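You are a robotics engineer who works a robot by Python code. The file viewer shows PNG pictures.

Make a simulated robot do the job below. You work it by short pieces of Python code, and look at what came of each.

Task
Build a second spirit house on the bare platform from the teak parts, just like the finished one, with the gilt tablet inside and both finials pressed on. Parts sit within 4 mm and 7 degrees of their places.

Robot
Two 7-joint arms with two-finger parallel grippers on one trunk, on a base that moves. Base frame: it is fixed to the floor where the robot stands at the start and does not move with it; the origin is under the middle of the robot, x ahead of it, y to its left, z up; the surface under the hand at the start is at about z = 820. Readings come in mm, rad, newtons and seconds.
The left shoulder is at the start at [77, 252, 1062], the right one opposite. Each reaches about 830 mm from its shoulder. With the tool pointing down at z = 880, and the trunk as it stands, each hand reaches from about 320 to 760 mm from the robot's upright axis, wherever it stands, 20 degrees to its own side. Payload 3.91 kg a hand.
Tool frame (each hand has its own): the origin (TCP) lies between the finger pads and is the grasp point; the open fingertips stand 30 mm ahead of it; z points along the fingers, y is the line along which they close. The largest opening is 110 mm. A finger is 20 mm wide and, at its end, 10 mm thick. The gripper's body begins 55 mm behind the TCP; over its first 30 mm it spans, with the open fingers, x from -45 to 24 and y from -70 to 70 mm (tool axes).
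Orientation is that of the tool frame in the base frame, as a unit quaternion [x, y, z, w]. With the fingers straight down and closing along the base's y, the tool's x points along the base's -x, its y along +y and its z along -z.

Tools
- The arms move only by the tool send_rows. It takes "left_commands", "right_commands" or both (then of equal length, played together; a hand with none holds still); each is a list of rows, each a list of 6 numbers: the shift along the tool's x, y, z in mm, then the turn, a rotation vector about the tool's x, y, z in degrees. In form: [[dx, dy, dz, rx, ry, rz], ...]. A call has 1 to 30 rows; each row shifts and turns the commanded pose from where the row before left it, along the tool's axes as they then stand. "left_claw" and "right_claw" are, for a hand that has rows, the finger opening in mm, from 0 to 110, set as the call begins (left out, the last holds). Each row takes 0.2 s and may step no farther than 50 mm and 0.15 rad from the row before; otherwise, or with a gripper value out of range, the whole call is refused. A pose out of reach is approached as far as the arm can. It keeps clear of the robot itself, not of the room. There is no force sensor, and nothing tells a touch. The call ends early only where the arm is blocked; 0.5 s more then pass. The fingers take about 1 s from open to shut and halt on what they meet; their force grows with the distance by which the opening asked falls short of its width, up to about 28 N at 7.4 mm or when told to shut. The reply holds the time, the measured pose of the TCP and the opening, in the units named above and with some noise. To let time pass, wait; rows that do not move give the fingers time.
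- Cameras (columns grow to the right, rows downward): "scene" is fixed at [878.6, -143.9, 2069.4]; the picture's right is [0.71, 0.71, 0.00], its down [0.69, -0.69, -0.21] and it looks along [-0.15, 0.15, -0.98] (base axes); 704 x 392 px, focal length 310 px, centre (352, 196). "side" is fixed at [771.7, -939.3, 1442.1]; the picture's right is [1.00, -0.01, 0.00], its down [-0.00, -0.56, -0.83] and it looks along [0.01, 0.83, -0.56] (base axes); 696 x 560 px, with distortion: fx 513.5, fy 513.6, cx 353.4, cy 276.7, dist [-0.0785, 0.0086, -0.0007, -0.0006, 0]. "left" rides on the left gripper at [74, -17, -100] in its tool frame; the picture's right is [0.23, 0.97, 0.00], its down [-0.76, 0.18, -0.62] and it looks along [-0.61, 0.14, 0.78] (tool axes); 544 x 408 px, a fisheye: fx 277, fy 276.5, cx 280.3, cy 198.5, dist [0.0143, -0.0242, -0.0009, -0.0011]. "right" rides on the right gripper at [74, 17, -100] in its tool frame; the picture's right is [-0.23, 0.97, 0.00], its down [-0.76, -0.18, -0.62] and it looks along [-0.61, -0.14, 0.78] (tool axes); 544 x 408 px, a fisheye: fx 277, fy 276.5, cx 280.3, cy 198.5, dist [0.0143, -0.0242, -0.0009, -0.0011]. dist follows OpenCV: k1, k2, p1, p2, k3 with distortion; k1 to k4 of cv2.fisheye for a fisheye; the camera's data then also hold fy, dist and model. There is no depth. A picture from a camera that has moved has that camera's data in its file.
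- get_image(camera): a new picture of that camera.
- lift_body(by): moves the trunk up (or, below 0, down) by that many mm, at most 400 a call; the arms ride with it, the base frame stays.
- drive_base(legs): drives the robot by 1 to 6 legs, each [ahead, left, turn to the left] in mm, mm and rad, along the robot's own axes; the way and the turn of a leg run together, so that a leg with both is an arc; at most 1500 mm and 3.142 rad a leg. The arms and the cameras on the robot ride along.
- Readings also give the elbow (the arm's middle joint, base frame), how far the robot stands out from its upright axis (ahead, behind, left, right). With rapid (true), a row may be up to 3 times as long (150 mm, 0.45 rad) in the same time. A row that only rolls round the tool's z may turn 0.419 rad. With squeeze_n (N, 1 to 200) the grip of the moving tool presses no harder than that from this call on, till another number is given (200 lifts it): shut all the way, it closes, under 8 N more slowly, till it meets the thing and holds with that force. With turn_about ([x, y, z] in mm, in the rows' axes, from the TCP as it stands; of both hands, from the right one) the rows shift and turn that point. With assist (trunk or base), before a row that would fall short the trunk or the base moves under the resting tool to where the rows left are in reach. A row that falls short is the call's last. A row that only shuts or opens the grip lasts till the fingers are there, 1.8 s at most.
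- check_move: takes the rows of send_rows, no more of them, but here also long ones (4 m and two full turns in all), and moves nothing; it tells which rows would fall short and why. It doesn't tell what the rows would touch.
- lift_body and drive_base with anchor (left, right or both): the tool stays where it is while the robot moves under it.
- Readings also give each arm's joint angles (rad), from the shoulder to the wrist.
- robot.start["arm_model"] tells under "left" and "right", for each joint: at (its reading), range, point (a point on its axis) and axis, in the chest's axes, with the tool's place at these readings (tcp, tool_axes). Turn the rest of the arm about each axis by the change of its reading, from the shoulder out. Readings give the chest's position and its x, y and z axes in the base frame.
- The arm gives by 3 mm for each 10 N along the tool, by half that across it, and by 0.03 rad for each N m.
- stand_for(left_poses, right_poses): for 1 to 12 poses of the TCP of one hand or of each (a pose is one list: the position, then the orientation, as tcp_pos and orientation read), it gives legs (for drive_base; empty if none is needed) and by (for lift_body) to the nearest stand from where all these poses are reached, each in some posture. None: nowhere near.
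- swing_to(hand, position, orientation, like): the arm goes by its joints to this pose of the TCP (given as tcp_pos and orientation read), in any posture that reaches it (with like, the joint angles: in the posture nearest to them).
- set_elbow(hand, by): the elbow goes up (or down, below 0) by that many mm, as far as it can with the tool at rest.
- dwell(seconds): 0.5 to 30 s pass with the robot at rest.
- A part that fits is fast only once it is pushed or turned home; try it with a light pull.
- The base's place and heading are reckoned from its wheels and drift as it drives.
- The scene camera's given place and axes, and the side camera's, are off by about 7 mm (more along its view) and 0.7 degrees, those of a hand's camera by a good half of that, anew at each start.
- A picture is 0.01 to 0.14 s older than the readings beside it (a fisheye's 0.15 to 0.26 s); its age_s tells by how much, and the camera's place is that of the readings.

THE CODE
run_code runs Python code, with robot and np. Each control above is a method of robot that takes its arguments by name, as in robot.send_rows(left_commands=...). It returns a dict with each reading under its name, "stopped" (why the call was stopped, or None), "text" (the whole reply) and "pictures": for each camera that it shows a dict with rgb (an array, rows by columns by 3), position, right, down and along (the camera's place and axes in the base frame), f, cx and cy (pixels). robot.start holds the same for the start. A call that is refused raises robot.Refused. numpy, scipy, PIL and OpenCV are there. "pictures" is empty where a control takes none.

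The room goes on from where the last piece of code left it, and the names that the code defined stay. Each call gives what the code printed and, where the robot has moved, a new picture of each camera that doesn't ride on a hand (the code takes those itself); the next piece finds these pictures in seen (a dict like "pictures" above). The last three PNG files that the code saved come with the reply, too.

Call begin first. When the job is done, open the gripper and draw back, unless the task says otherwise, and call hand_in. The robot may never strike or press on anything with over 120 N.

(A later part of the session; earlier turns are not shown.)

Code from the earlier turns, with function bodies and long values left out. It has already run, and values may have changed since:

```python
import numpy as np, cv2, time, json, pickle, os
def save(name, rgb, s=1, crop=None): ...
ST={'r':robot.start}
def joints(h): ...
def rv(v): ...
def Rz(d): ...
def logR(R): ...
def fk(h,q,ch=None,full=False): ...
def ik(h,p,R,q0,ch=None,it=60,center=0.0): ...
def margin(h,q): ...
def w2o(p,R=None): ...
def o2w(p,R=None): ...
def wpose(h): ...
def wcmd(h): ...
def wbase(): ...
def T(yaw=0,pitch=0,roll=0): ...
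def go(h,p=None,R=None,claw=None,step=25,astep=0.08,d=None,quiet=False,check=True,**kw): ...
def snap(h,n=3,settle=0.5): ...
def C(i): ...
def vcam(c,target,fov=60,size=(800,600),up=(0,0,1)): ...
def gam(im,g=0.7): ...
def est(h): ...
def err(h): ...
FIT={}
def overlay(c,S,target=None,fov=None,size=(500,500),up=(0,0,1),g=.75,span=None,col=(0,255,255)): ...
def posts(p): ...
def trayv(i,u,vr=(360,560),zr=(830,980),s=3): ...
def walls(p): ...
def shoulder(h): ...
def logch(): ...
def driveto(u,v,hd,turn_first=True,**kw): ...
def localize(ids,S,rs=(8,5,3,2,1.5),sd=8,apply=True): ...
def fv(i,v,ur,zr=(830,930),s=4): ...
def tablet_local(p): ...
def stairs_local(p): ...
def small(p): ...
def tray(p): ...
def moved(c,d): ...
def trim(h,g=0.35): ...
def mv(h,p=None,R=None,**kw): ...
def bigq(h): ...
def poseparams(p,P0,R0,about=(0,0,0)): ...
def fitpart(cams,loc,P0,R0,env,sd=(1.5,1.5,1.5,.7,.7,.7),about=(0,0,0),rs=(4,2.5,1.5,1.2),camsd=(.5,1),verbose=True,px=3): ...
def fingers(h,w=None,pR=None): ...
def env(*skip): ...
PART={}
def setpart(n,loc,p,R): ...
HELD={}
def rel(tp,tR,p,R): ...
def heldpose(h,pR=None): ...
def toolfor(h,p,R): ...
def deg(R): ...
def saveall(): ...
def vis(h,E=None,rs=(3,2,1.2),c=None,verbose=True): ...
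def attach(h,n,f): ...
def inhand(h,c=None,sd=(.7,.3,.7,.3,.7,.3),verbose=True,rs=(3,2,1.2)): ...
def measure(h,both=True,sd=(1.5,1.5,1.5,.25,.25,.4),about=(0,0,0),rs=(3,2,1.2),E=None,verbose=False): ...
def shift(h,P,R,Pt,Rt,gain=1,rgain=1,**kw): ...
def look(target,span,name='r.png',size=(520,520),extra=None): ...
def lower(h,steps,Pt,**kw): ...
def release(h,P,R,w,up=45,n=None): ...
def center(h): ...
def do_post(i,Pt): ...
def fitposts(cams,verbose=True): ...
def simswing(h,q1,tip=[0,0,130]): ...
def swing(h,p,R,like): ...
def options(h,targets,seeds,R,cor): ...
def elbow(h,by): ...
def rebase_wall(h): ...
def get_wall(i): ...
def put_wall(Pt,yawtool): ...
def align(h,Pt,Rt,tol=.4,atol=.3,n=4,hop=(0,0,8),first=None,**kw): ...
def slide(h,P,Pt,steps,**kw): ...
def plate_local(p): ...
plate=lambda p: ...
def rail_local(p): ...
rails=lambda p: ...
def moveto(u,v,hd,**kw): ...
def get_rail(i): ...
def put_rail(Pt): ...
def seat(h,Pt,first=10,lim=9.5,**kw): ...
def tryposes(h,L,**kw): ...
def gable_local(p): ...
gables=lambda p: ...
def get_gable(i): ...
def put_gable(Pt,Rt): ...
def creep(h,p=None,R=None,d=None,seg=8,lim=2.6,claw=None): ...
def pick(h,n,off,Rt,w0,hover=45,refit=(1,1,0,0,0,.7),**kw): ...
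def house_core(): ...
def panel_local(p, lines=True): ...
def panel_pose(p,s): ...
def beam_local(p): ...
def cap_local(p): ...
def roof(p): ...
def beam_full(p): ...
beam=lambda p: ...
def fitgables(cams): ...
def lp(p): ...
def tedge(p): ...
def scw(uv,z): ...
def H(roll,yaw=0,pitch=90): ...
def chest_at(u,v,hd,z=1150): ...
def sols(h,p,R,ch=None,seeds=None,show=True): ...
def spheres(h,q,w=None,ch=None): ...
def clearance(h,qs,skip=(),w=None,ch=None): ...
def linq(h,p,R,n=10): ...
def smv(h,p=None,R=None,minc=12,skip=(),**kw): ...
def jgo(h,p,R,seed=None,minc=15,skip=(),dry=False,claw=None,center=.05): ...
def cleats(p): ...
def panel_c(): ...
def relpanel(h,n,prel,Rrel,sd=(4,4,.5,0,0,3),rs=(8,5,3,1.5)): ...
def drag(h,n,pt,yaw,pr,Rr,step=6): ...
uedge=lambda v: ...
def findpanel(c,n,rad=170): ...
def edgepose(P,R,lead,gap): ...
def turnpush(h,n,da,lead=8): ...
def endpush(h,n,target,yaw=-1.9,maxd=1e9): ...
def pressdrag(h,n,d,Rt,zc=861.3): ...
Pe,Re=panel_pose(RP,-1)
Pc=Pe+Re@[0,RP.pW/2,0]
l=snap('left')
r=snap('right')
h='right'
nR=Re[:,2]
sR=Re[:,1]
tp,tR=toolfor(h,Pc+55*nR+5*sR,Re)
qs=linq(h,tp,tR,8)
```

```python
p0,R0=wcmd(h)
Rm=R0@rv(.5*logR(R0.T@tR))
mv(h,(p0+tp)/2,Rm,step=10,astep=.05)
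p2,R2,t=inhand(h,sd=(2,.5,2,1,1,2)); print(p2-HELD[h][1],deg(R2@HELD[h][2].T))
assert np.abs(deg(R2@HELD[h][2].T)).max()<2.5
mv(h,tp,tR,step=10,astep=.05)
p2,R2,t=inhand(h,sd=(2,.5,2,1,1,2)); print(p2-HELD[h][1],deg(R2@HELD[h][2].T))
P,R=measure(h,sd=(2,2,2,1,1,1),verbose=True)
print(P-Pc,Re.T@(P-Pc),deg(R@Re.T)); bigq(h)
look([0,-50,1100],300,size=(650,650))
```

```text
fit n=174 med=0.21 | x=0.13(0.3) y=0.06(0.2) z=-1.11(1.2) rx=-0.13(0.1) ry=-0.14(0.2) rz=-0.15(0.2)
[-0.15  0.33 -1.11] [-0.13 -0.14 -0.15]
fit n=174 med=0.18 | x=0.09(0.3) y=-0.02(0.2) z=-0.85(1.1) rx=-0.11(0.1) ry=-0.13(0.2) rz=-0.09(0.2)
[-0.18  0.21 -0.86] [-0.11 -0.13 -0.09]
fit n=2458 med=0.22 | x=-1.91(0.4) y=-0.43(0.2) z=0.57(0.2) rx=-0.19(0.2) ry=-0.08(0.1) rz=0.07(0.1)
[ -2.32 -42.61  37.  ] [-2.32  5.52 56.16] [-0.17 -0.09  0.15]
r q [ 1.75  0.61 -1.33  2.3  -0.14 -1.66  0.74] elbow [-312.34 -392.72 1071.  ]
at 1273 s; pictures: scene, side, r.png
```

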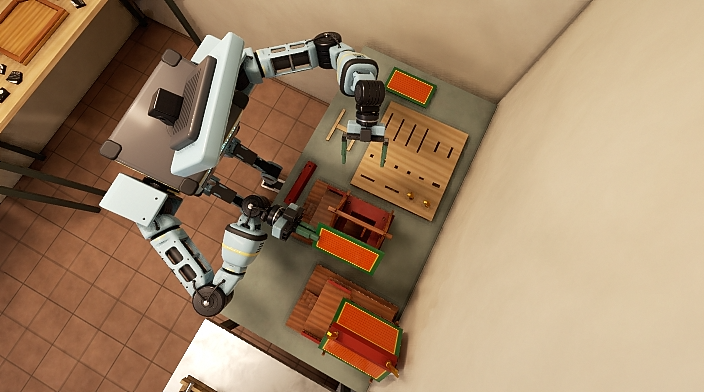

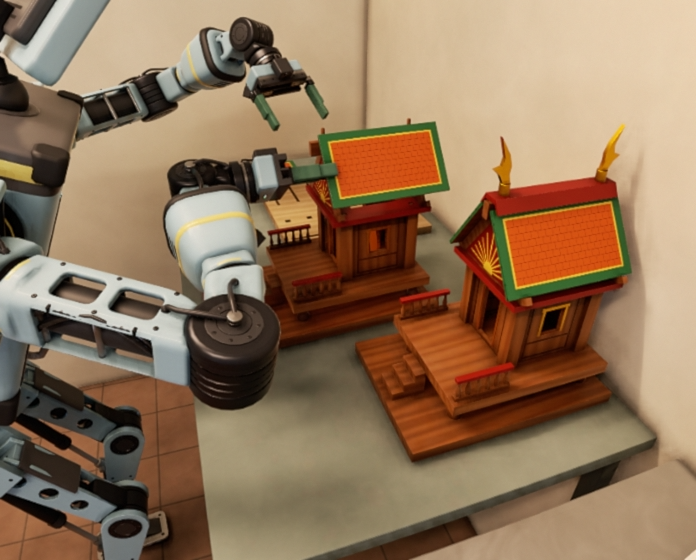

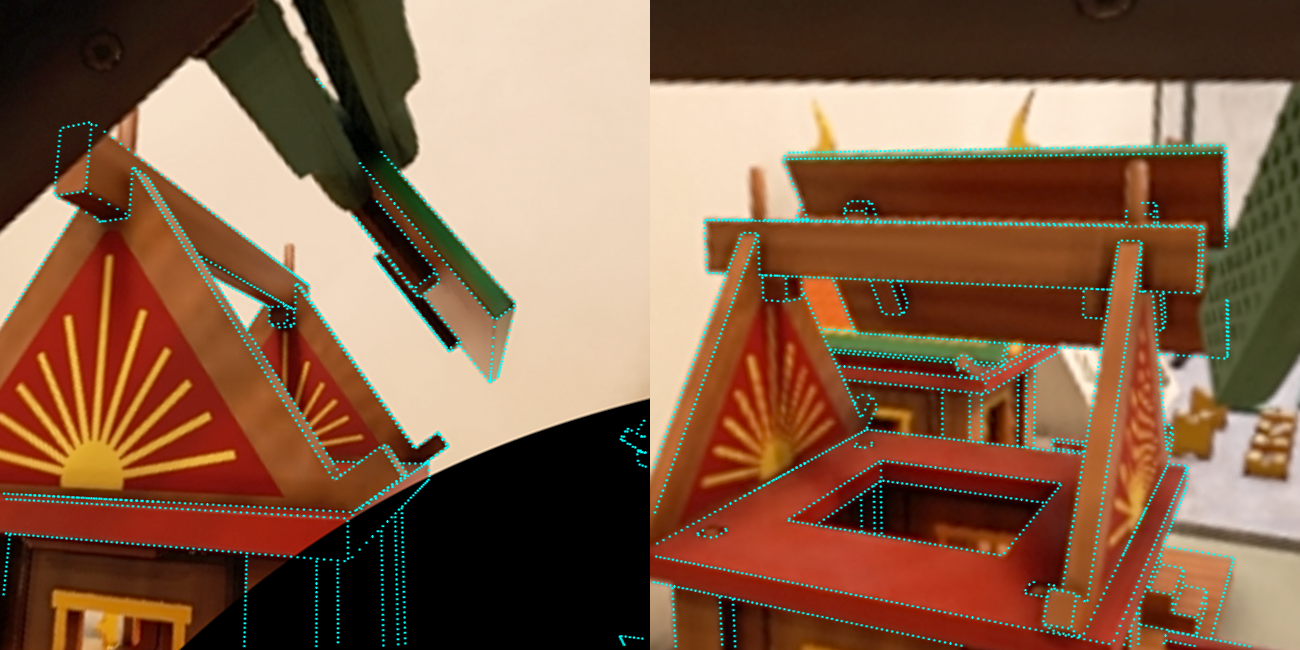

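```python
def pmeas(h,Pc,Re,**kw):
    P,R=measure(h,sd=(2,2,2,.7,.7,.7),**kw); e=Re.T@(P-Pc); a=Re.T@deg(R@Re.T)
    print('pic',FIT['cams'][0]['id'],'x,s,n',e,'rot',a,'med %.2f n %d'%(FIT['med'],FIT['n']),'err',*err(h)); return P,R,e,a
def pmove(h,P,R,Pt,Rt,rgain=.8,lim=2.6,gain=1):
    pc,Rc=wcmd(h); dR=rv(rgain*logR(Rt@R.T)); creep(h,P+gain*(np.asarray(Pt)-P)+dR@(pc-P),dR@Rc,lim=lim)
Pc=np.array([-0.17,Pc[1],Pc[2]])
HELD[h]=(HELD[h][0],)+rel(FIT['cams'][0]['tp'],FIT['cams'][0]['tR'],P,R); print(HELD[h][1])
pmove(h,P,R,Pc+Re@[0,2.5,24],Re)
P,R,e,a=pmeas(h,Pc,Re)
look([0,-50,1100],280,size=(650,650))
```

```text
[ -0.33   3.13 117.56]
pic 416 x,s,n [ 0.06  1.75 24.39] rot [-0.15 -0.01  0.16] med 0.21 n 2450 err [-0.99 -1.79 -0.79] [-0.13 -0.05  0.13]
at 1279 s; pictures: scene, side, r.png
```

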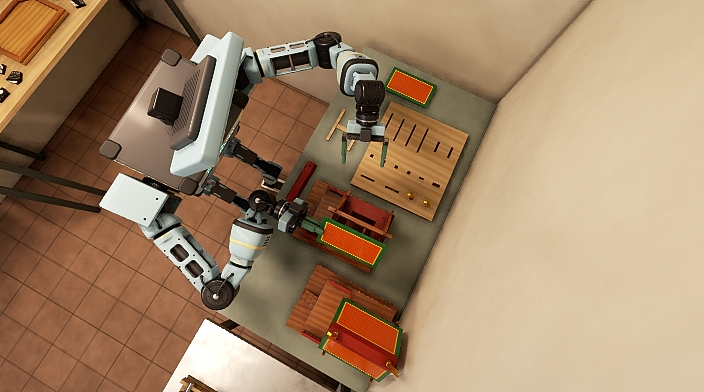

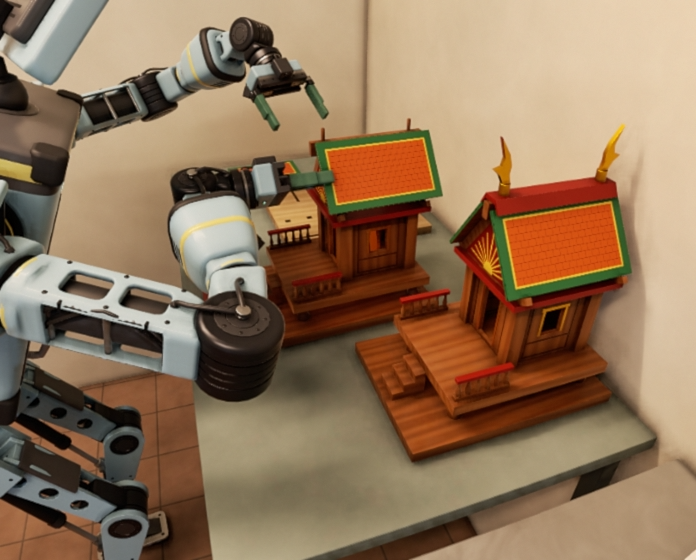

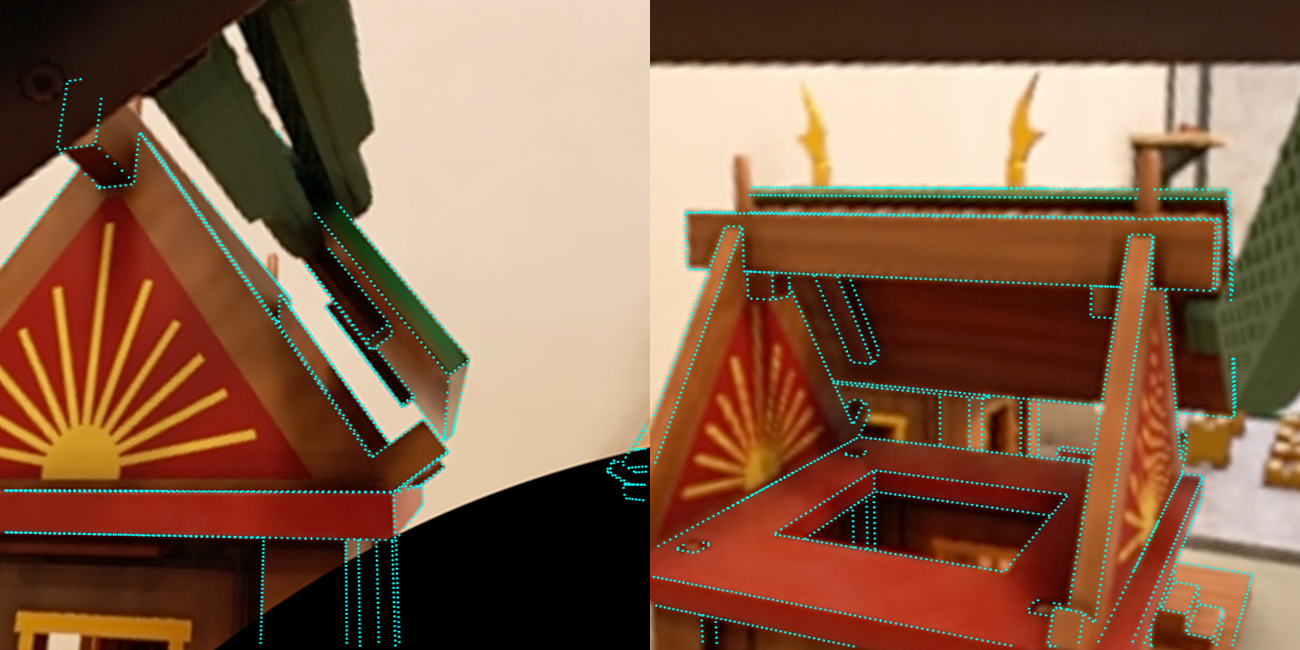

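```python
pmove(h,P,R,Pc+Re@[0,2.8,10.5],Re,rgain=.5)
P,R,e,a=pmeas(h,Pc,Re)
look([0,-50,1100],260,size=(650,650))
```

```text
pic 418 x,s,n [ 1.49  3.92 10.48] rot [-0.34  0.14  0.24] med 0.21 n 2064 err [-0.72 -1.19  0.18] [-0.23 -0.14  0.24]
at 1282 s; pictures: scene, side, r.png
```

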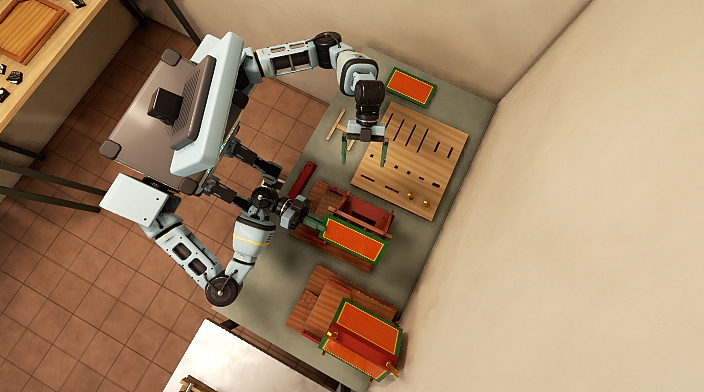

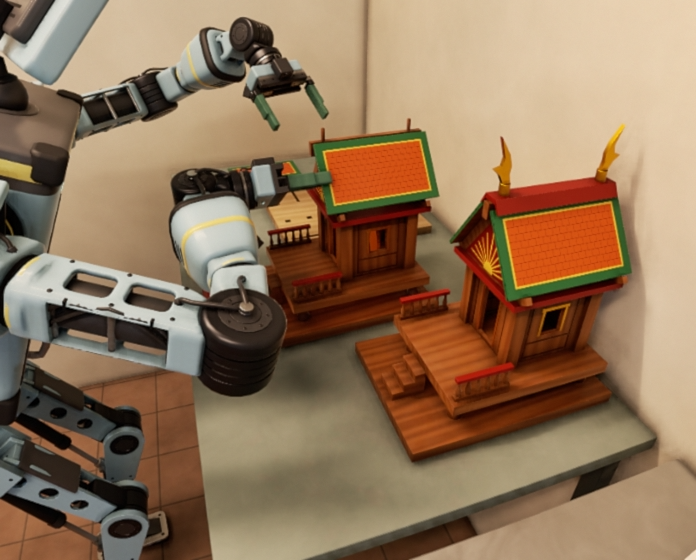

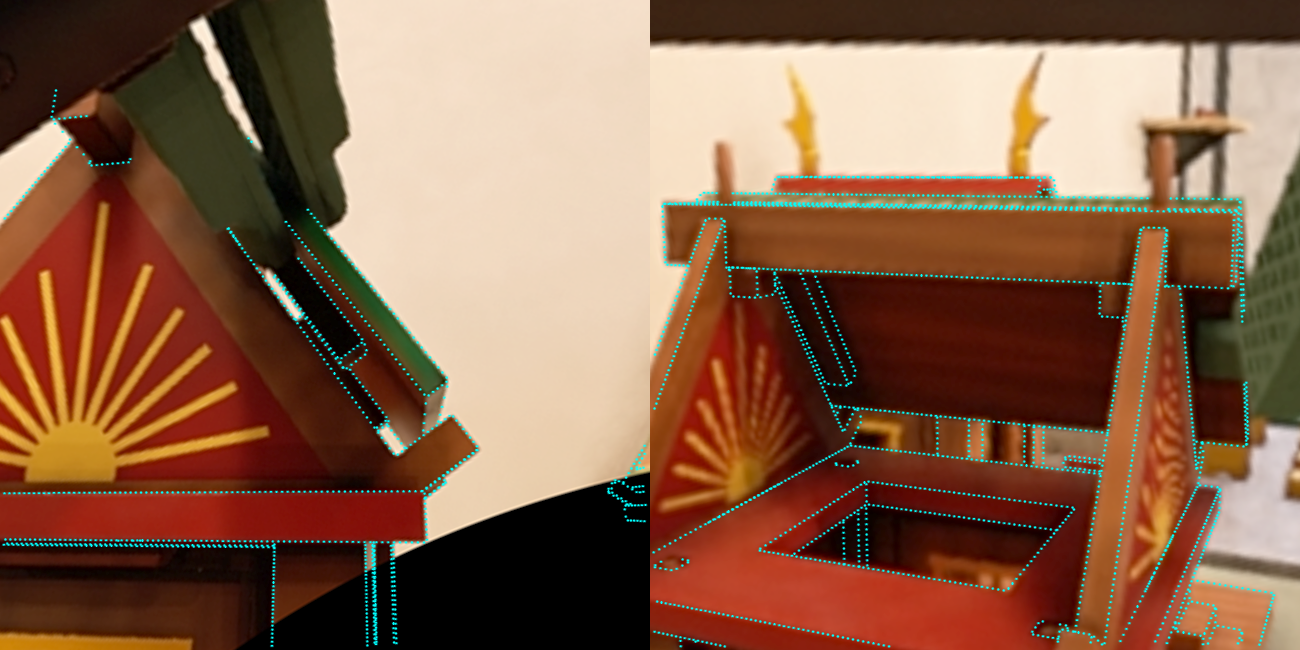

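```python
def dbg():
    c=FIT['cams'][0]; print('  tool(vis)',c['tp'],'tool(est)',est(h)[0],'cmd',wcmd(h)[0],'rel',rel(c['tp'],c['tR'],*FIT['pose'])[0],'sd',np.array(list(FIT['sd'].values())))
dbg()
for k in range(2):
    P,R,e,a=pmeas(h,Pc,Re); dbg()
c=FIT['cams'][1]
save('r.png',np.hstack([overlay(c,FIT['S'],np.array(t_,float),span=90,size=(600,600),g=.55) for t_ in([-90,-50,1090],[75,-50,1090])]))
save('c.png',np.hstack([gam(vcam(c,np.array(t_,float),20,(600,600))['rgb'],.55) for t_ in([-90,-50,1090],[75,-50,1090])]))
```

```text
tool(vis) [-117.63  -53.21 1101.59] tool(est) [-117.66  -52.96 1101.06] cmd [-116.93  -51.77 1100.88] rel [ -0.64   3.03 118.95] sd [0.86 0.28 0.21 0.22 0.15 0.16]
pic 420 x,s,n [ 1.3   3.77 10.51] rot [-0.58  0.11  0.2 ] med 0.22 n 2118 err [-0.73 -1.23  0.18] [-0.23 -0.14  0.24]
  tool(vis) [-117.59  -53.34 1101.66] tool(est) [-117.67  -52.99 1101.06] cmd [-116.93  -51.77 1100.88] rel [ -0.52   3.16 118.72] sd [0.86 0.27 0.2  0.22 0.13 0.15]
pic 422 x,s,n [ 1.22  3.73 10.56] rot [-0.57  0.1   0.2 ] med 0.21 n 2122 err [-0.73 -1.23  0.18] [-0.23 -0.14  0.24]
  tool(vis) [-117.57  -53.39 1101.67] tool(est) [-117.67  -52.99 1101.06] cmd [-116.93  -51.77 1100.88] rel [ -0.5    3.17 118.62] sd [0.81 0.27 0.2  0.21 0.13 0.15]
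at 1283 s; pictures: scene, side, r.png, c.png
```

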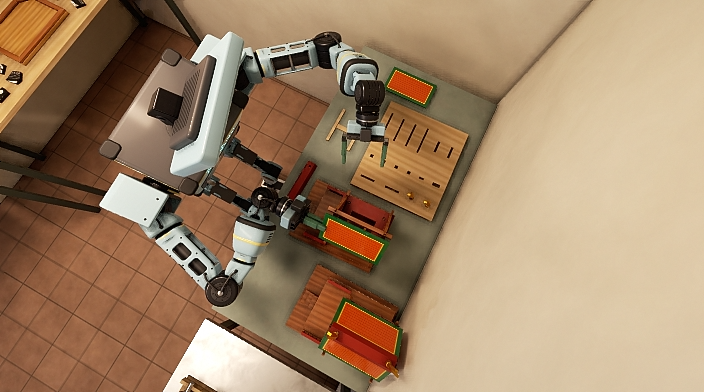

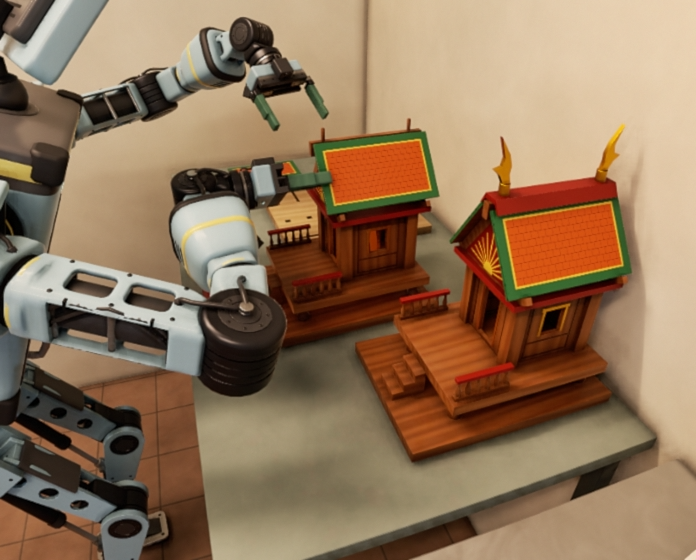

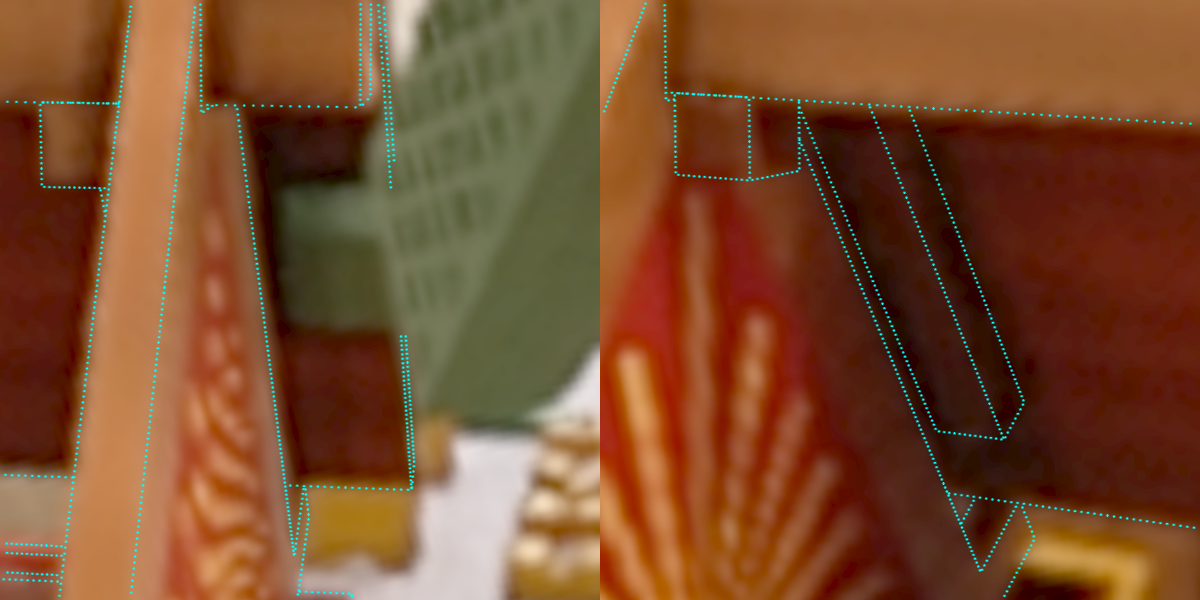

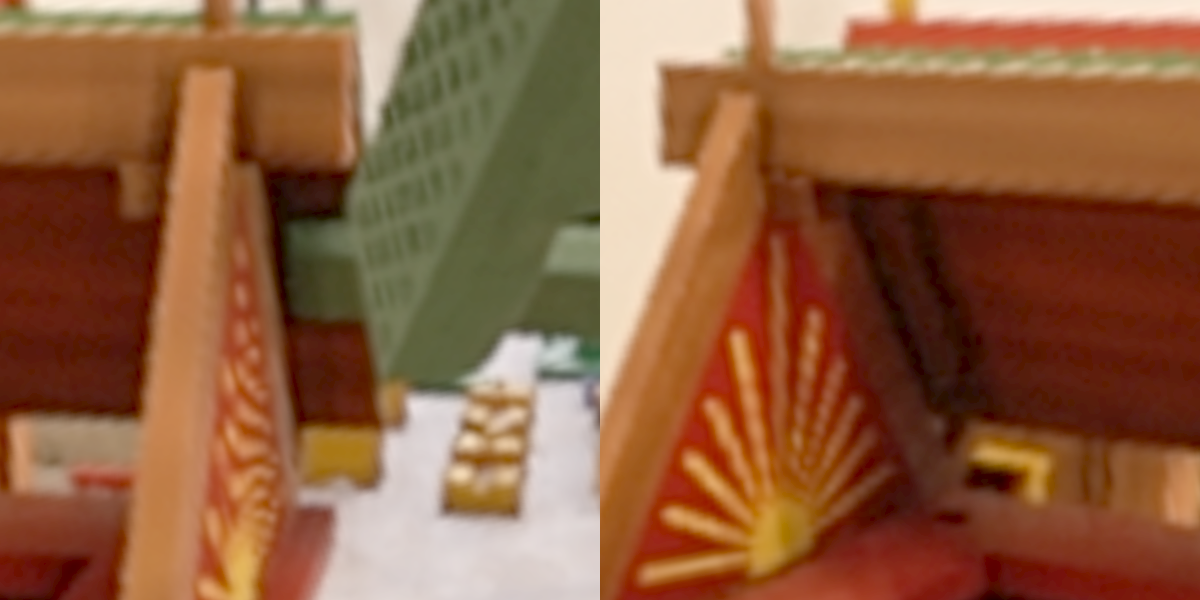

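```python
smv('left',np.array([-108,190,1145.]),T(290,50),minc=40)
for k in range(2):
    P,R,e,a=pmeas(h,Pc,Re); dbg()
c=FIT['cams'][1]
save('r.png',np.hstack([overlay(c,FIT['S'],np.array(t_,float),span=110,size=(600,600),g=.55) for t_ in([-90,-50,1090],[75,-50,1090])]))
```

```text
l [-108.14  189.41 1145.  ] q [ 1.88  0.85 -1.    1.73  1.86 -1.22 -0.37] clear ('eaves', (78, 'tip'))
pic 424 x,s,n [ 0.29  3.15 11.28] rot [-0.21 -0.15 -0.15] med 0.21 n 2161 err [-0.9  -1.13  0.57] [-0.02 -0.04 -0.12]
  tool(vis) [-117.51  -53.58 1101.9 ] tool(est) [-117.84  -52.9  1101.45] cmd [-116.93  -51.77 1100.88] rel [ -0.42   3.22 117.62] sd [0.38 0.26 0.18 0.22 0.13 0.14]
pic 426 x,s,n [ 0.39  3.15 11.24] rot [-0.18 -0.17 -0.12] med 0.20 n 2143 err [-0.9  -1.13  0.57] [-0.02 -0.04 -0.12]
  tool(vis) [-117.49  -53.49 1101.87] tool(est) [-117.84  -52.9  1101.45] cmd [-116.93  -51.77 1100.88] rel [ -0.37   3.16 117.7 ] sd [0.38 0.27 0.19 0.22 0.13 0.14]
at 1285 s; pictures: scene, side, r.png
```

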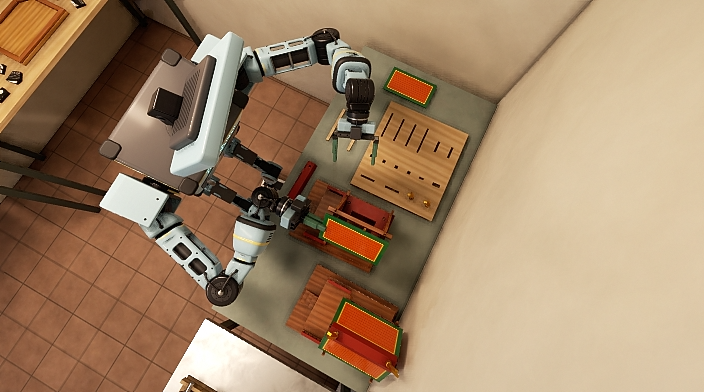

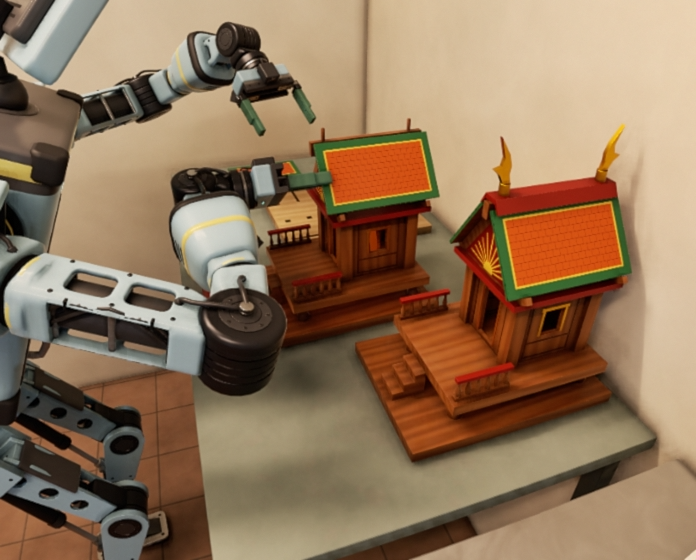

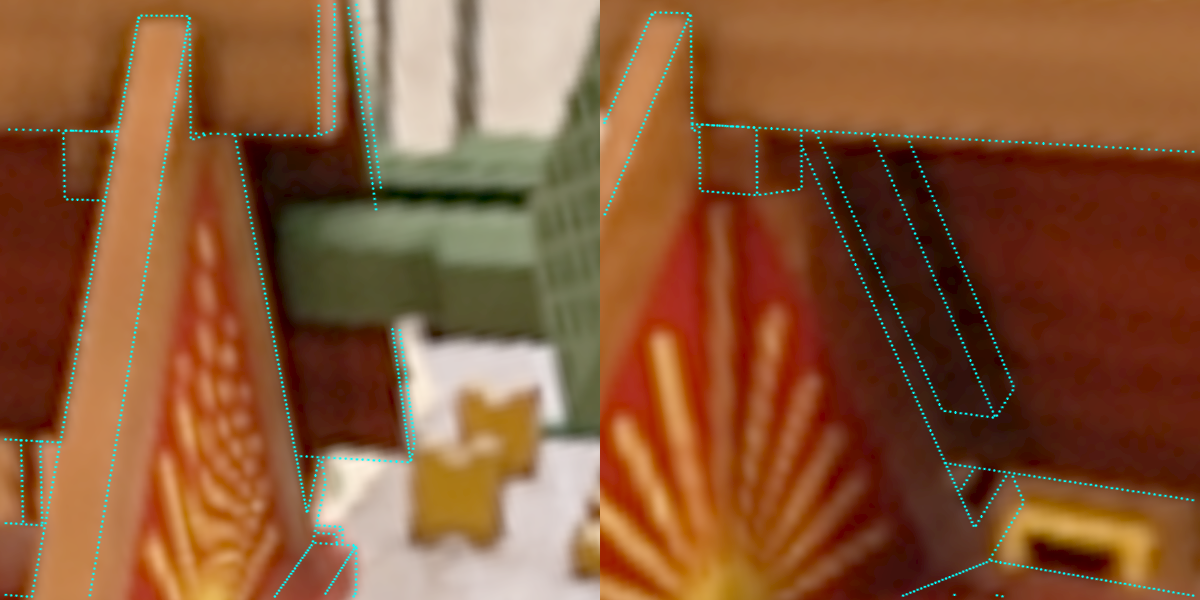

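```python
pmove(h,P,R,Pc+Re@[0,2.0,5],Re,rgain=0,lim=2)
P,R,e,a=pmeas(h,Pc,Re); dbg()
look([0,-50,1100],260,size=(650,650))
```

```text
pic 428 x,s,n [0.69 2.22 4.15] rot [-0.2  -0.04  0.05] med 0.20 n 2100 err [-0.47 -1.23 -0.05] [-0.01 -0.06 -0.17]
  tool(vis) [-117.33  -48.49 1096.94] tool(est) [-117.8   -48.57 1096.29] cmd [-117.32  -47.34 1096.34] rel [ -0.71   3.3  117.83] sd [0.38 0.58 0.35 0.34 0.19 0.33]
at 1286 s; pictures: scene, side, r.png
```

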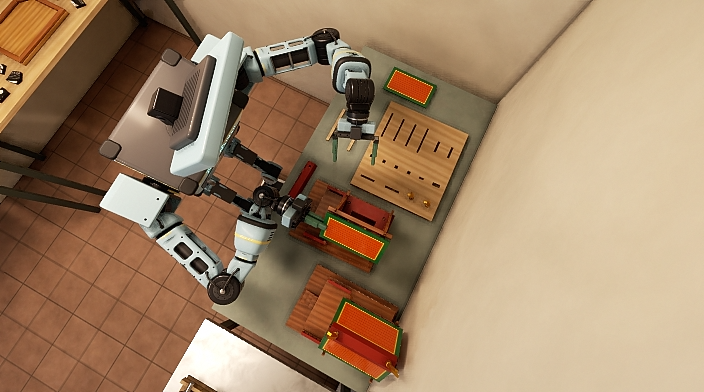

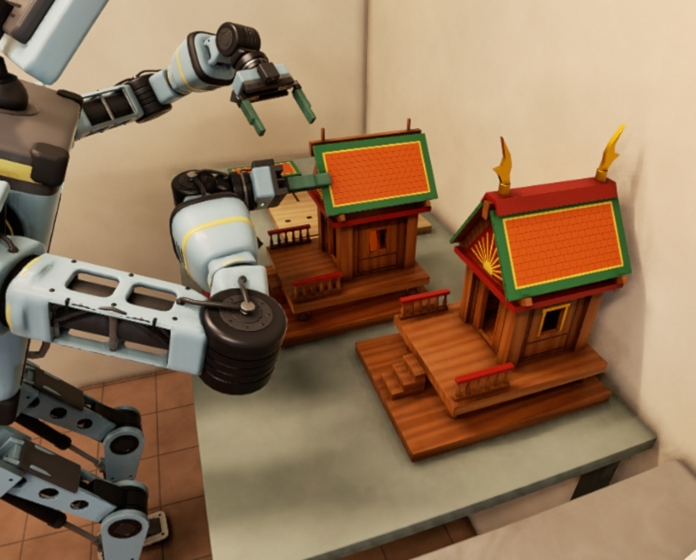

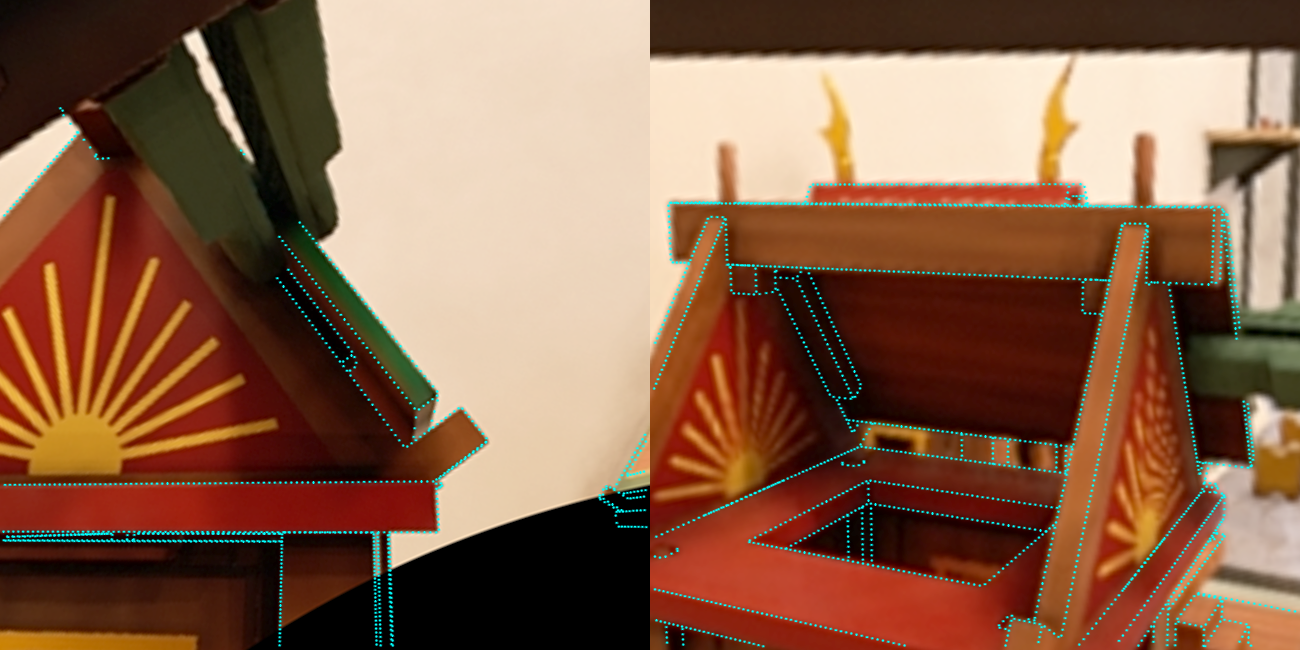

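```python
pmove(h,P,R,Pc+Re@[0,0.7,0.6],Re,rgain=0,lim=2)
P,R,e,a=pmeas(h,Pc,Re); dbg()
look([0,-50,1100],260,size=(650,650))
```

```text
pic 430 x,s,n [-0.42  0.87  0.65] rot [-0.12 -0.25 -0.05] med 0.22 n 2095 err [-1.25 -0.45  0.24] [-0.01 -0.09 -0.1 ]
  tool(vis) [-118.31  -46.26 1093.27] tool(est) [-119.26  -45.77 1093.28] cmd [-118.01  -45.32 1093.04] rel [ -0.81   2.91 117.71] sd [0.39 0.7  0.42 0.42 0.19 0.36]
at 1287 s; pictures: scene, side, r.png
```

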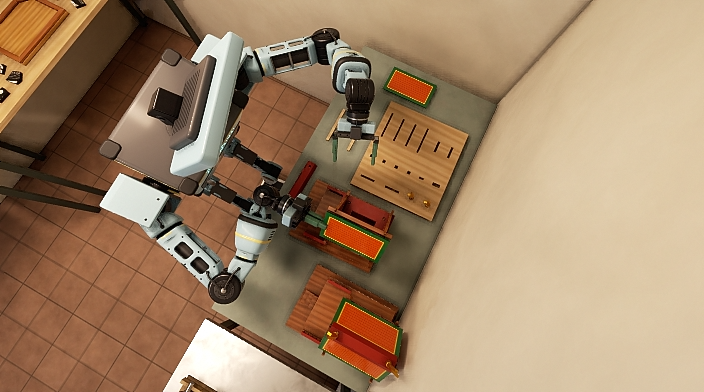

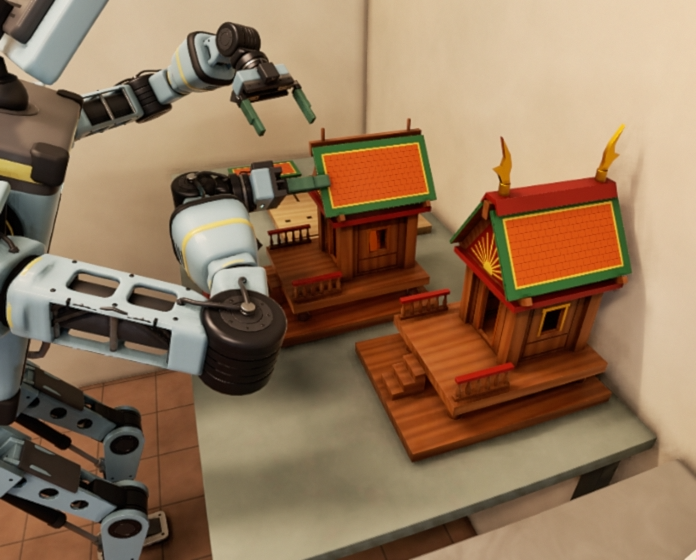

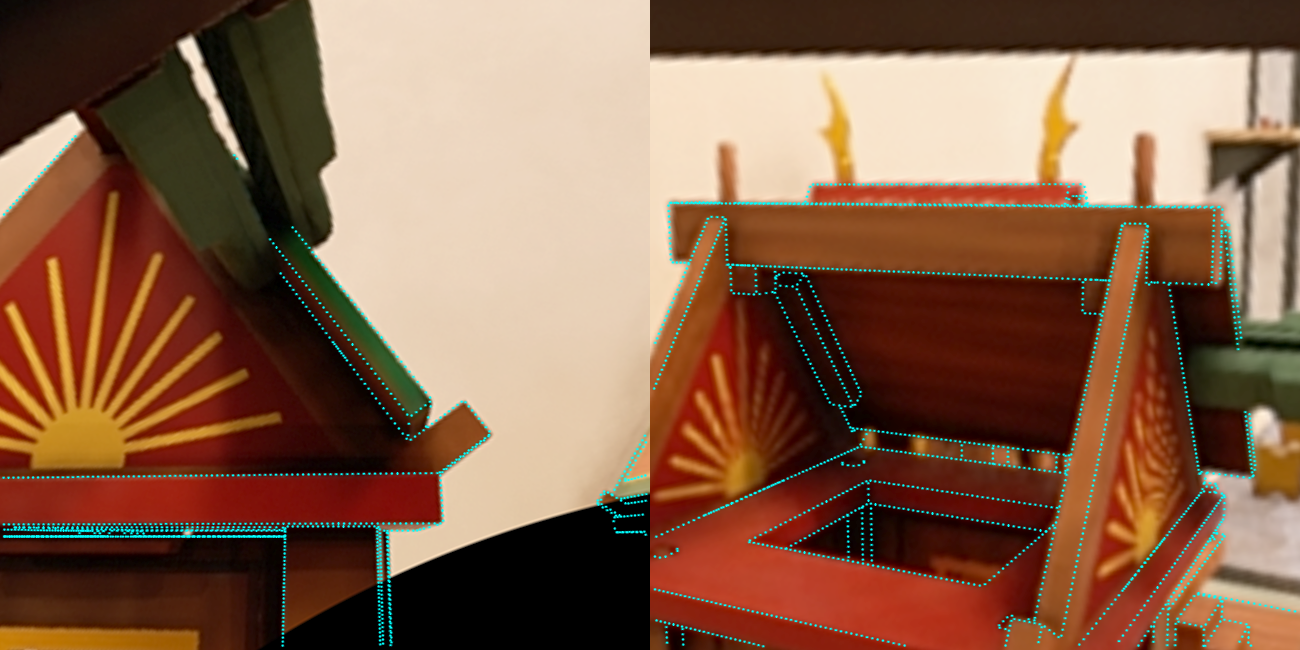

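```python
release(h,P,R,17,up=0)
creep(h,d=[-35,0,0],seg=12,lim=3)
go(h,d=[-40,0,0],step=10,quiet=True)
l=snap('left'); r=snap('right')
loc=PART['panelN'][0]
P,R=fitpart([r,l],loc,Pc,Re,env('panelN'),sd=(2,2,2,.7,.7,.7),camsd=(.8,1.3),rs=(3,2,1.2))
print(Re.T@(P-Pc),Re.T@deg(R@Re.T)); setpart('panelN',loc,P,R)
look([0,-30,1100],280,size=(650,650)); saveall()
```

```text
fit n=2142 med=0.19 | x=-0.59(0.3) y=-0.08(0.8) z=0.14(0.5) rx=-0.06(0.2) ry=-0.09(0.2) rz=-0.15(0.4)
[-0.59  0.07  0.14] [-0.06 -0.17 -0.01]
at 1295 s; pictures: scene, side, r.png
```

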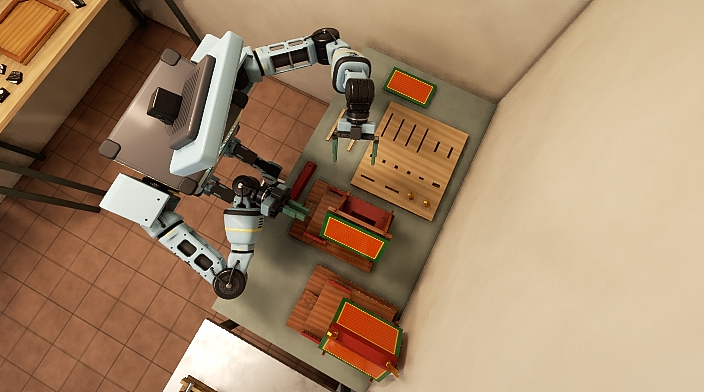

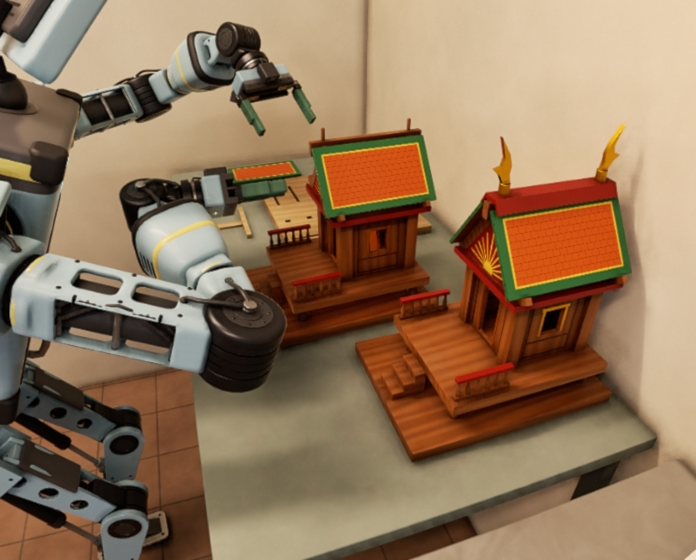

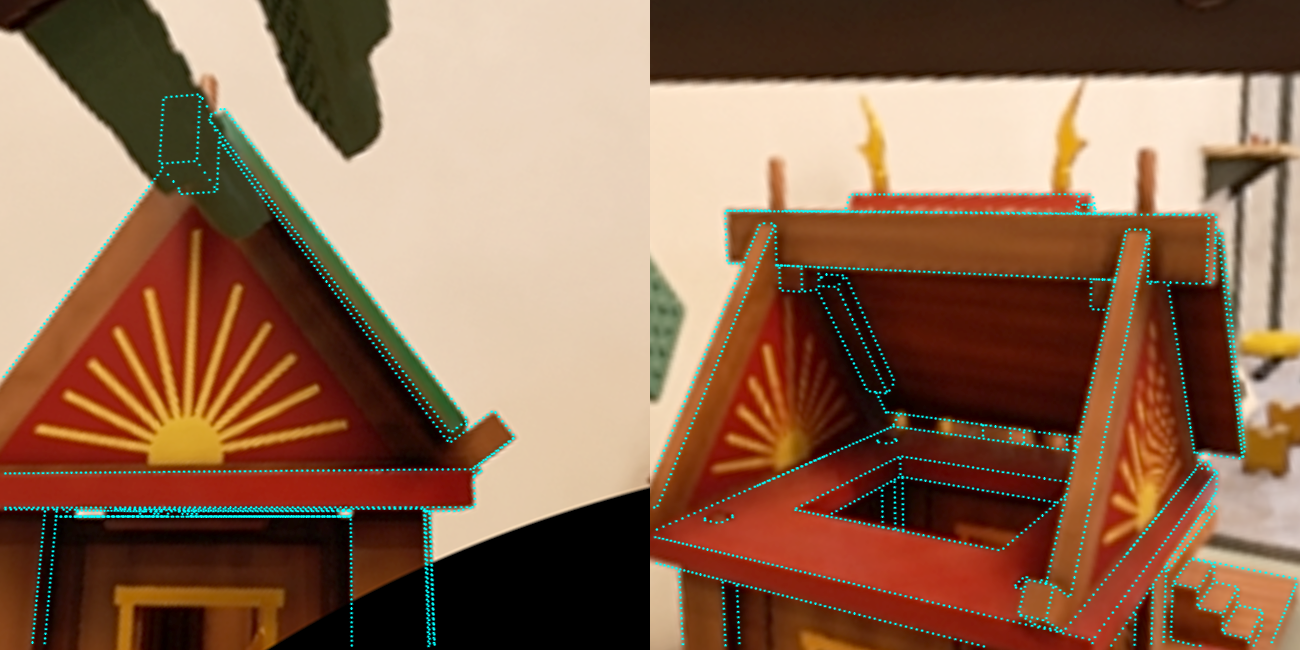

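```python
h='right'; print(wbase())
for p_,R_ in (([-300,-400,1180.],T(20,60)@Rz(-50)),([-330,-420,1200.],T(0,70)@Rz(-60)),([-300,-420,1180.],T(30,50)@Rz(-20))):
    qs=linq(h,np.array(p_),R_,6)
    for x in qs: print(x,margin(h,x).min().round(2))
    print(clearance(h,qs),o2w(fk(h,qs[-1],full=True)[2][3]))
for st in ((-505,130,8),(-520,160,10),(-540,170,12)):
    ch=chest_at(*st); print(st)
    for p_,R_ in (([-66,680,861.],T(88)),([-240,680,861.],T(88)),([-250,585,861.],T(88)),([-130,585,854.],T(0))):
        q,e1,e2=ik('left',*w2o(p_,R_),[1.95,1.12,-1.74,1.36,1.59,-1.34,1.64 if R_[0,0]>-.5 else 0.],ch,center=.05)
        print('  ',p_,q,'%.1f m %.2f'%(e1,margin('left',q).min()),o2w(fk('left',q,ch,True)[2][3]))
```

```text
[-653.73   20.64    0.63]
[ 2.92  0.02 -2.5   2.41  0.52 -1.55  2.04] 0.05
[ 2.92  0.58 -2.44  2.41  0.39 -1.21  1.48] 0.05
[ 2.96  1.28 -2.4   2.41  0.79 -0.78  0.53] 0.0
[ 2.96  1.69 -2.03  2.41  1.34 -0.93 -0.22] 0.0
[ 2.96  1.89 -1.88  2.41  1.58 -1.14 -0.53] 0.0
[ 2.96  2.   -1.7   2.38  1.72 -1.3  -0.72] 0.01
[('roof', (29, 'tip')), ('eaves', (32, 'tip')), ('ridge', (45, 'tip'))] [-653.19 -545.38 1056.17]
[ 2.92 -0.02 -2.47  2.41  0.6  -1.61  2.04] 0.05
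[ 2.92  0.38 -2.41  2.41  0.55 -1.47  1.6 ] 0.05
[ 2.96  1.13 -2.18  2.41  0.78 -1.11  0.67] 0.0
[ 2.96  1.66 -1.96  2.41  1.18 -1.05 -0.1 ] 0.0
[ 2.96  1.91 -1.72  2.41  1.43 -1.2  -0.47] 0.0
[ 2.96  2.05 -1.55  2.41  1.54 -1.34 -0.68] 0.0
[('roof', (35, 'tip')), ('eaves', (39, 'tip')), ('ridge', (52, 'tip'))] [-665.52 -539.52 1045.43]
[ 2.92  0.1  -2.47  2.41  0.53 -1.49  2.02] 0.05
[ 2.96  0.72 -2.39  2.41  0.56 -1.07  1.4 ] 0.0
[ 2.96  1.36 -2.19  2.41  1.07 -0.88  0.49] 0.0
[ 2.96  1.7  -1.97  2.41  1.49 -1.06  0.01] 0.0
[ 2.96  1.88 -1.8   2.42  1.68 -1.25 -0.18] 0.01
[ 2.93  1.89 -1.69  2.18  1.9  -1.47 -0.42] 0.04
[('roof', (27, 'tip')), ('eaves', (31, 'tip')), ('ridge', (45, 'tip'))] [-635.38 -554.8  1083.99]
(-505, 130, 8)
   [-66, 680, 861.0] [ 1.9   1.17 -1.67  1.47  1.54 -1.35  1.71] 0.0 m 0.66 [-366.38  701.18 1118.68]
   [-240, 680, 861.0] [ 1.85  1.68 -1.7   2.03  1.45 -1.29  1.77] 0.0 m 0.48 [-533.56  717.88 1138.4 ]
   [-250, 585, 861.0] [ 0.87  0.88 -0.18  1.36  1.08 -2.    1.44] 156.5 m 0.00 [-401.81  654.25  955.36]
   [-130, 585, 854.0] [ 1.88  1.27 -1.7   1.93  1.43 -1.34  0.54] 0.0 m 0.58 [-401.19  711.81 1119.43]
(-520, 160, 10)
   [-66, 680, 861.0] [ 1.91  1.05 -1.68  1.45  1.54 -1.36  1.77] 0.0 m 0.65 [-364.86  721.15 1116.12]
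   [-240, 680, 861.0] [ 1.86  1.56 -1.7   2.06  1.43 -1.32  1.88] 0.0 m 0.46 [-529.05  751.78 1131.89]
   [-250, 585, 861.0] [ 1.06  0.83 -0.45  1.36  1.14 -2.    1.58] 151.6 m 0.00 [-393.48  679.52  964.4 ]
   [-130, 585, 854.0] [ 1.89  1.14 -1.71  1.9   1.43 -1.35  0.61] 0.0 m 0.61 [-391.87  732.15 1115.31]
(-540, 170, 12)
   [-66, 680, 861.0] [ 1.91  0.92 -1.68  1.35  1.55 -1.37  1.76] 0.0 m 0.64 [-366.04  716.76 1113.29]
   [-240, 680, 861.0] [ 1.88  1.43 -1.7   2.    1.44 -1.34  1.92] 0.0 m 0.51 [-527.58  762.8  1126.41]
   [-250, 585, 861.0] [ 1.81  1.33 -1.64  2.23  1.35 -1.38  2.25] 0.0 m 0.28 [-495.8   760.05 1115.58]
   [-130, 585, 854.0] [ 1.9   1.01 -1.71  1.81  1.45 -1.36  0.61] 0.0 m 0.65 [-393.22  730.92 1112.81]
at 1295 s; pictures: none, as the robot has not moved
```

```python
sc=robot.get_image(camera='scene')['pictures']['scene']
save('a.png',sc['rgb'],4,(200,0,520,160))
for st in ((-505,60,0),(-505,60,8),(-505,90,5),(-505,30,10),(-520,60,15),(-560,100,10),(-600,100,10),(-600,140,0)):
    ch=chest_at(*st); print(st)
    q=np.array([1.95,1.12,-1.74,1.36,1.59,-1.34,1.64]); out=[]
    for p_,R_ in (([-66,680,861.],T(88)),([-150,680,861.],T(88)),([-235,680,861.],T(88)),([-250,630,861.],T(88)),([-250,585,861.],T(88))):
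        q,e1,e2=ik('left',*w2o(p_,R_),q,ch,center=.02)
        out.append('%.0f m%.2f ev%.0f'%(e1,margin('left',q).min(),o2w(fk('left',q,ch,True)[2][3])[1]))
    print('   ',out)
```

```text
(-505, 60, 0)
    ['0 m0.69 ev635', '0 m0.72 ev646', '0 m0.66 ev637', '0 m0.46 ev632', '0 m0.32 ev634']
(-505, 60, 8)
    ['0 m0.67 ev630', '0 m0.69 ev650', '0 m0.72 ev649', '0 m0.52 ev646', '0 m0.39 ev647']
(-505, 90, 5)
    ['0 m0.68 ev664', '0 m0.70 ev680', '0 m0.59 ev675', '0 m0.40 ev672', '0 m0.28 ev675']
(-505, 30, 10)
    ['0 m0.66 ev593', '0 m0.68 ev619', '0 m0.71 ev621', '0 m0.63 ev618', '0 m0.49 ev618']
(-520, 60, 15)
    ['0 m0.64 ev607', '0 m0.66 ev643', '0 m0.68 ev653', '0 m0.63 ev652', '0 m0.50 ev652']
(-560, 100, 10)
    ['0 m0.65 ev639', '0 m0.66 ev679', '0 m0.68 ev692', '0 m0.57 ev693', '0 m0.46 ev692']
(-600, 100, 10)
    ['0 m0.63 ev603', '0 m0.65 ev664', '0 m0.67 ev689', '0 m0.66 ev690', '0 m0.58 ev688']
(-600, 140, 0)
    ['0 m0.66 ev677', '0 m0.68 ev713', '0 m0.64 ev726', '0 m0.47 ev726', '0 m0.37 ev725']
at 1295 s; pictures: a.png
```

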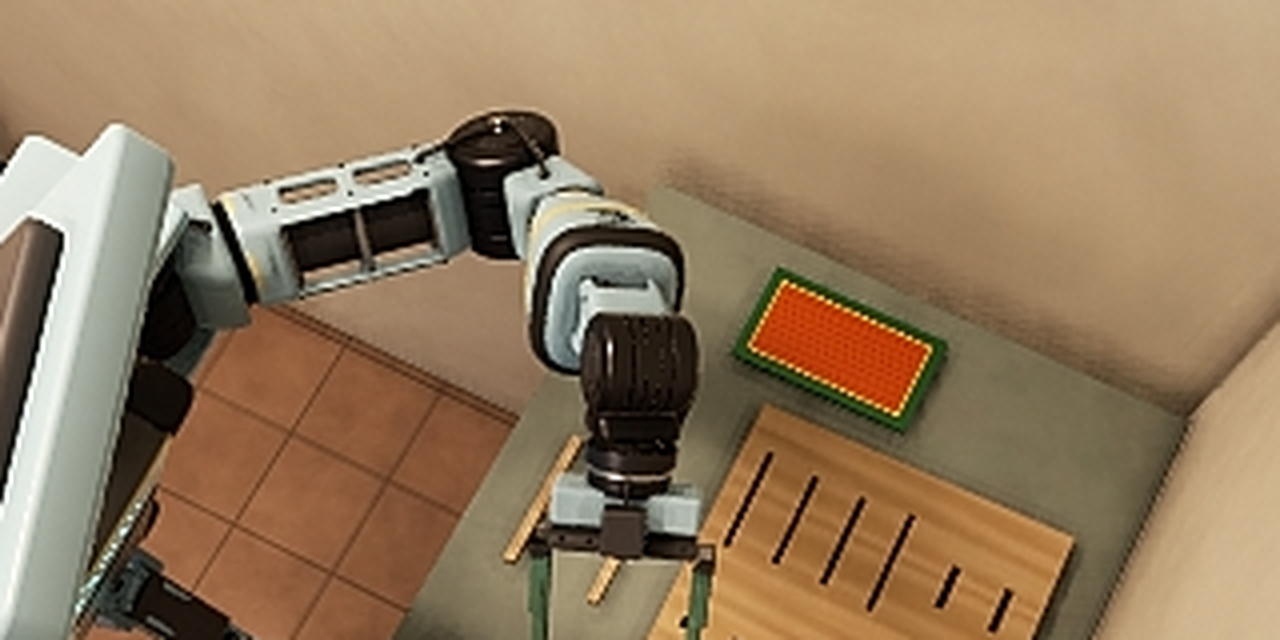

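```python
h='right'; q0=joints(h)
for q1 in ([1.88,1.3,-1.0,1.9,1.86,-1.2,-.37],[1.8,1.35,-1.2,2.0,1.5,-1.1,0.],[1.7,1.2,-1.3,2.2,.8,-1.2,0.3]):
    q1=np.array(q1); qs=[q0+(q1-q0)*t for t in np.linspace(0,1,9)]
    print(clearance(h,qs))
    for x in qs[::2]: p_,R_=o2w(*fk(h,x)); print('   ',p_,R_[:,2],o2w(fk(h,x,full=True)[2][3]))
```

```text
[('eaves', (2, 'tip')), ('house', (18, 'tip')), ('roof', (19, 'tip'))]
    [-192.85  -45.13 1093.42] [ 1.   -0.01 -0.  ] [-296.7  -334.66 1037.07]
    [-127.38 -114.5  1044.08] [ 0.92 -0.09 -0.39] [-319.42 -401.63 1066.59]
    [-108.57 -193.58 1022.82] [ 0.7  -0.06 -0.71] [-358.26 -460.44 1096.6 ]
    [-120.17 -252.14 1052.34] [ 0.5   0.19 -0.85] [-411.45 -508.03 1124.19]
    [-141.94 -299.1  1144.59] [ 0.48  0.55 -0.69] [-476.21 -541.82 1146.76]
[('eaves', (8, 'tip')), ('house', (18, 'tip')), ('roof', (23, 'tip'))]
    [-192.85  -45.13 1093.42] [ 1.   -0.01 -0.  ] [-296.7  -334.66 1037.07]
    [-133.21 -111.65 1034.33] [ 0.94 -0.07 -0.34] [-323.45 -404.98 1060.41]
    [-112.65 -195.42  993.2 ] [ 0.75 -0.08 -0.65] [-366.26 -465.88 1086.07]
    [-120.15 -269.15  989.03] [ 0.56  0.05 -0.83] [-422.98 -514.   1111.75]
    [-133.49 -330.21 1031.78] [ 0.52  0.29 -0.8 ] [-490.55 -546.66 1135.31]
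[('eaves', (10, 'tip')), ('roof', (23, 'tip')), ('house', (24, 'tip'))]
    [-192.85  -45.13 1093.42] [ 1.   -0.01 -0.  ] [-296.7  -334.66 1037.07]
    [-148.38  -93.1  1050.89] [ 0.98 -0.02 -0.21] [-319.9  -394.13 1050.74]
    [-122.98 -154.95 1012.58] [ 0.9  -0.05 -0.43] [-353.8  -447.38 1067.61]
    [-116.76 -220.77  987.04] [ 0.79 -0.04 -0.61] [-397.16 -492.34 1086.87]
    [-124.02 -283.03  980.32] [ 0.69  0.02 -0.72] [-448.38 -527.3  1107.64]
at 1295 s; pictures: none, as the robot has not moved
```

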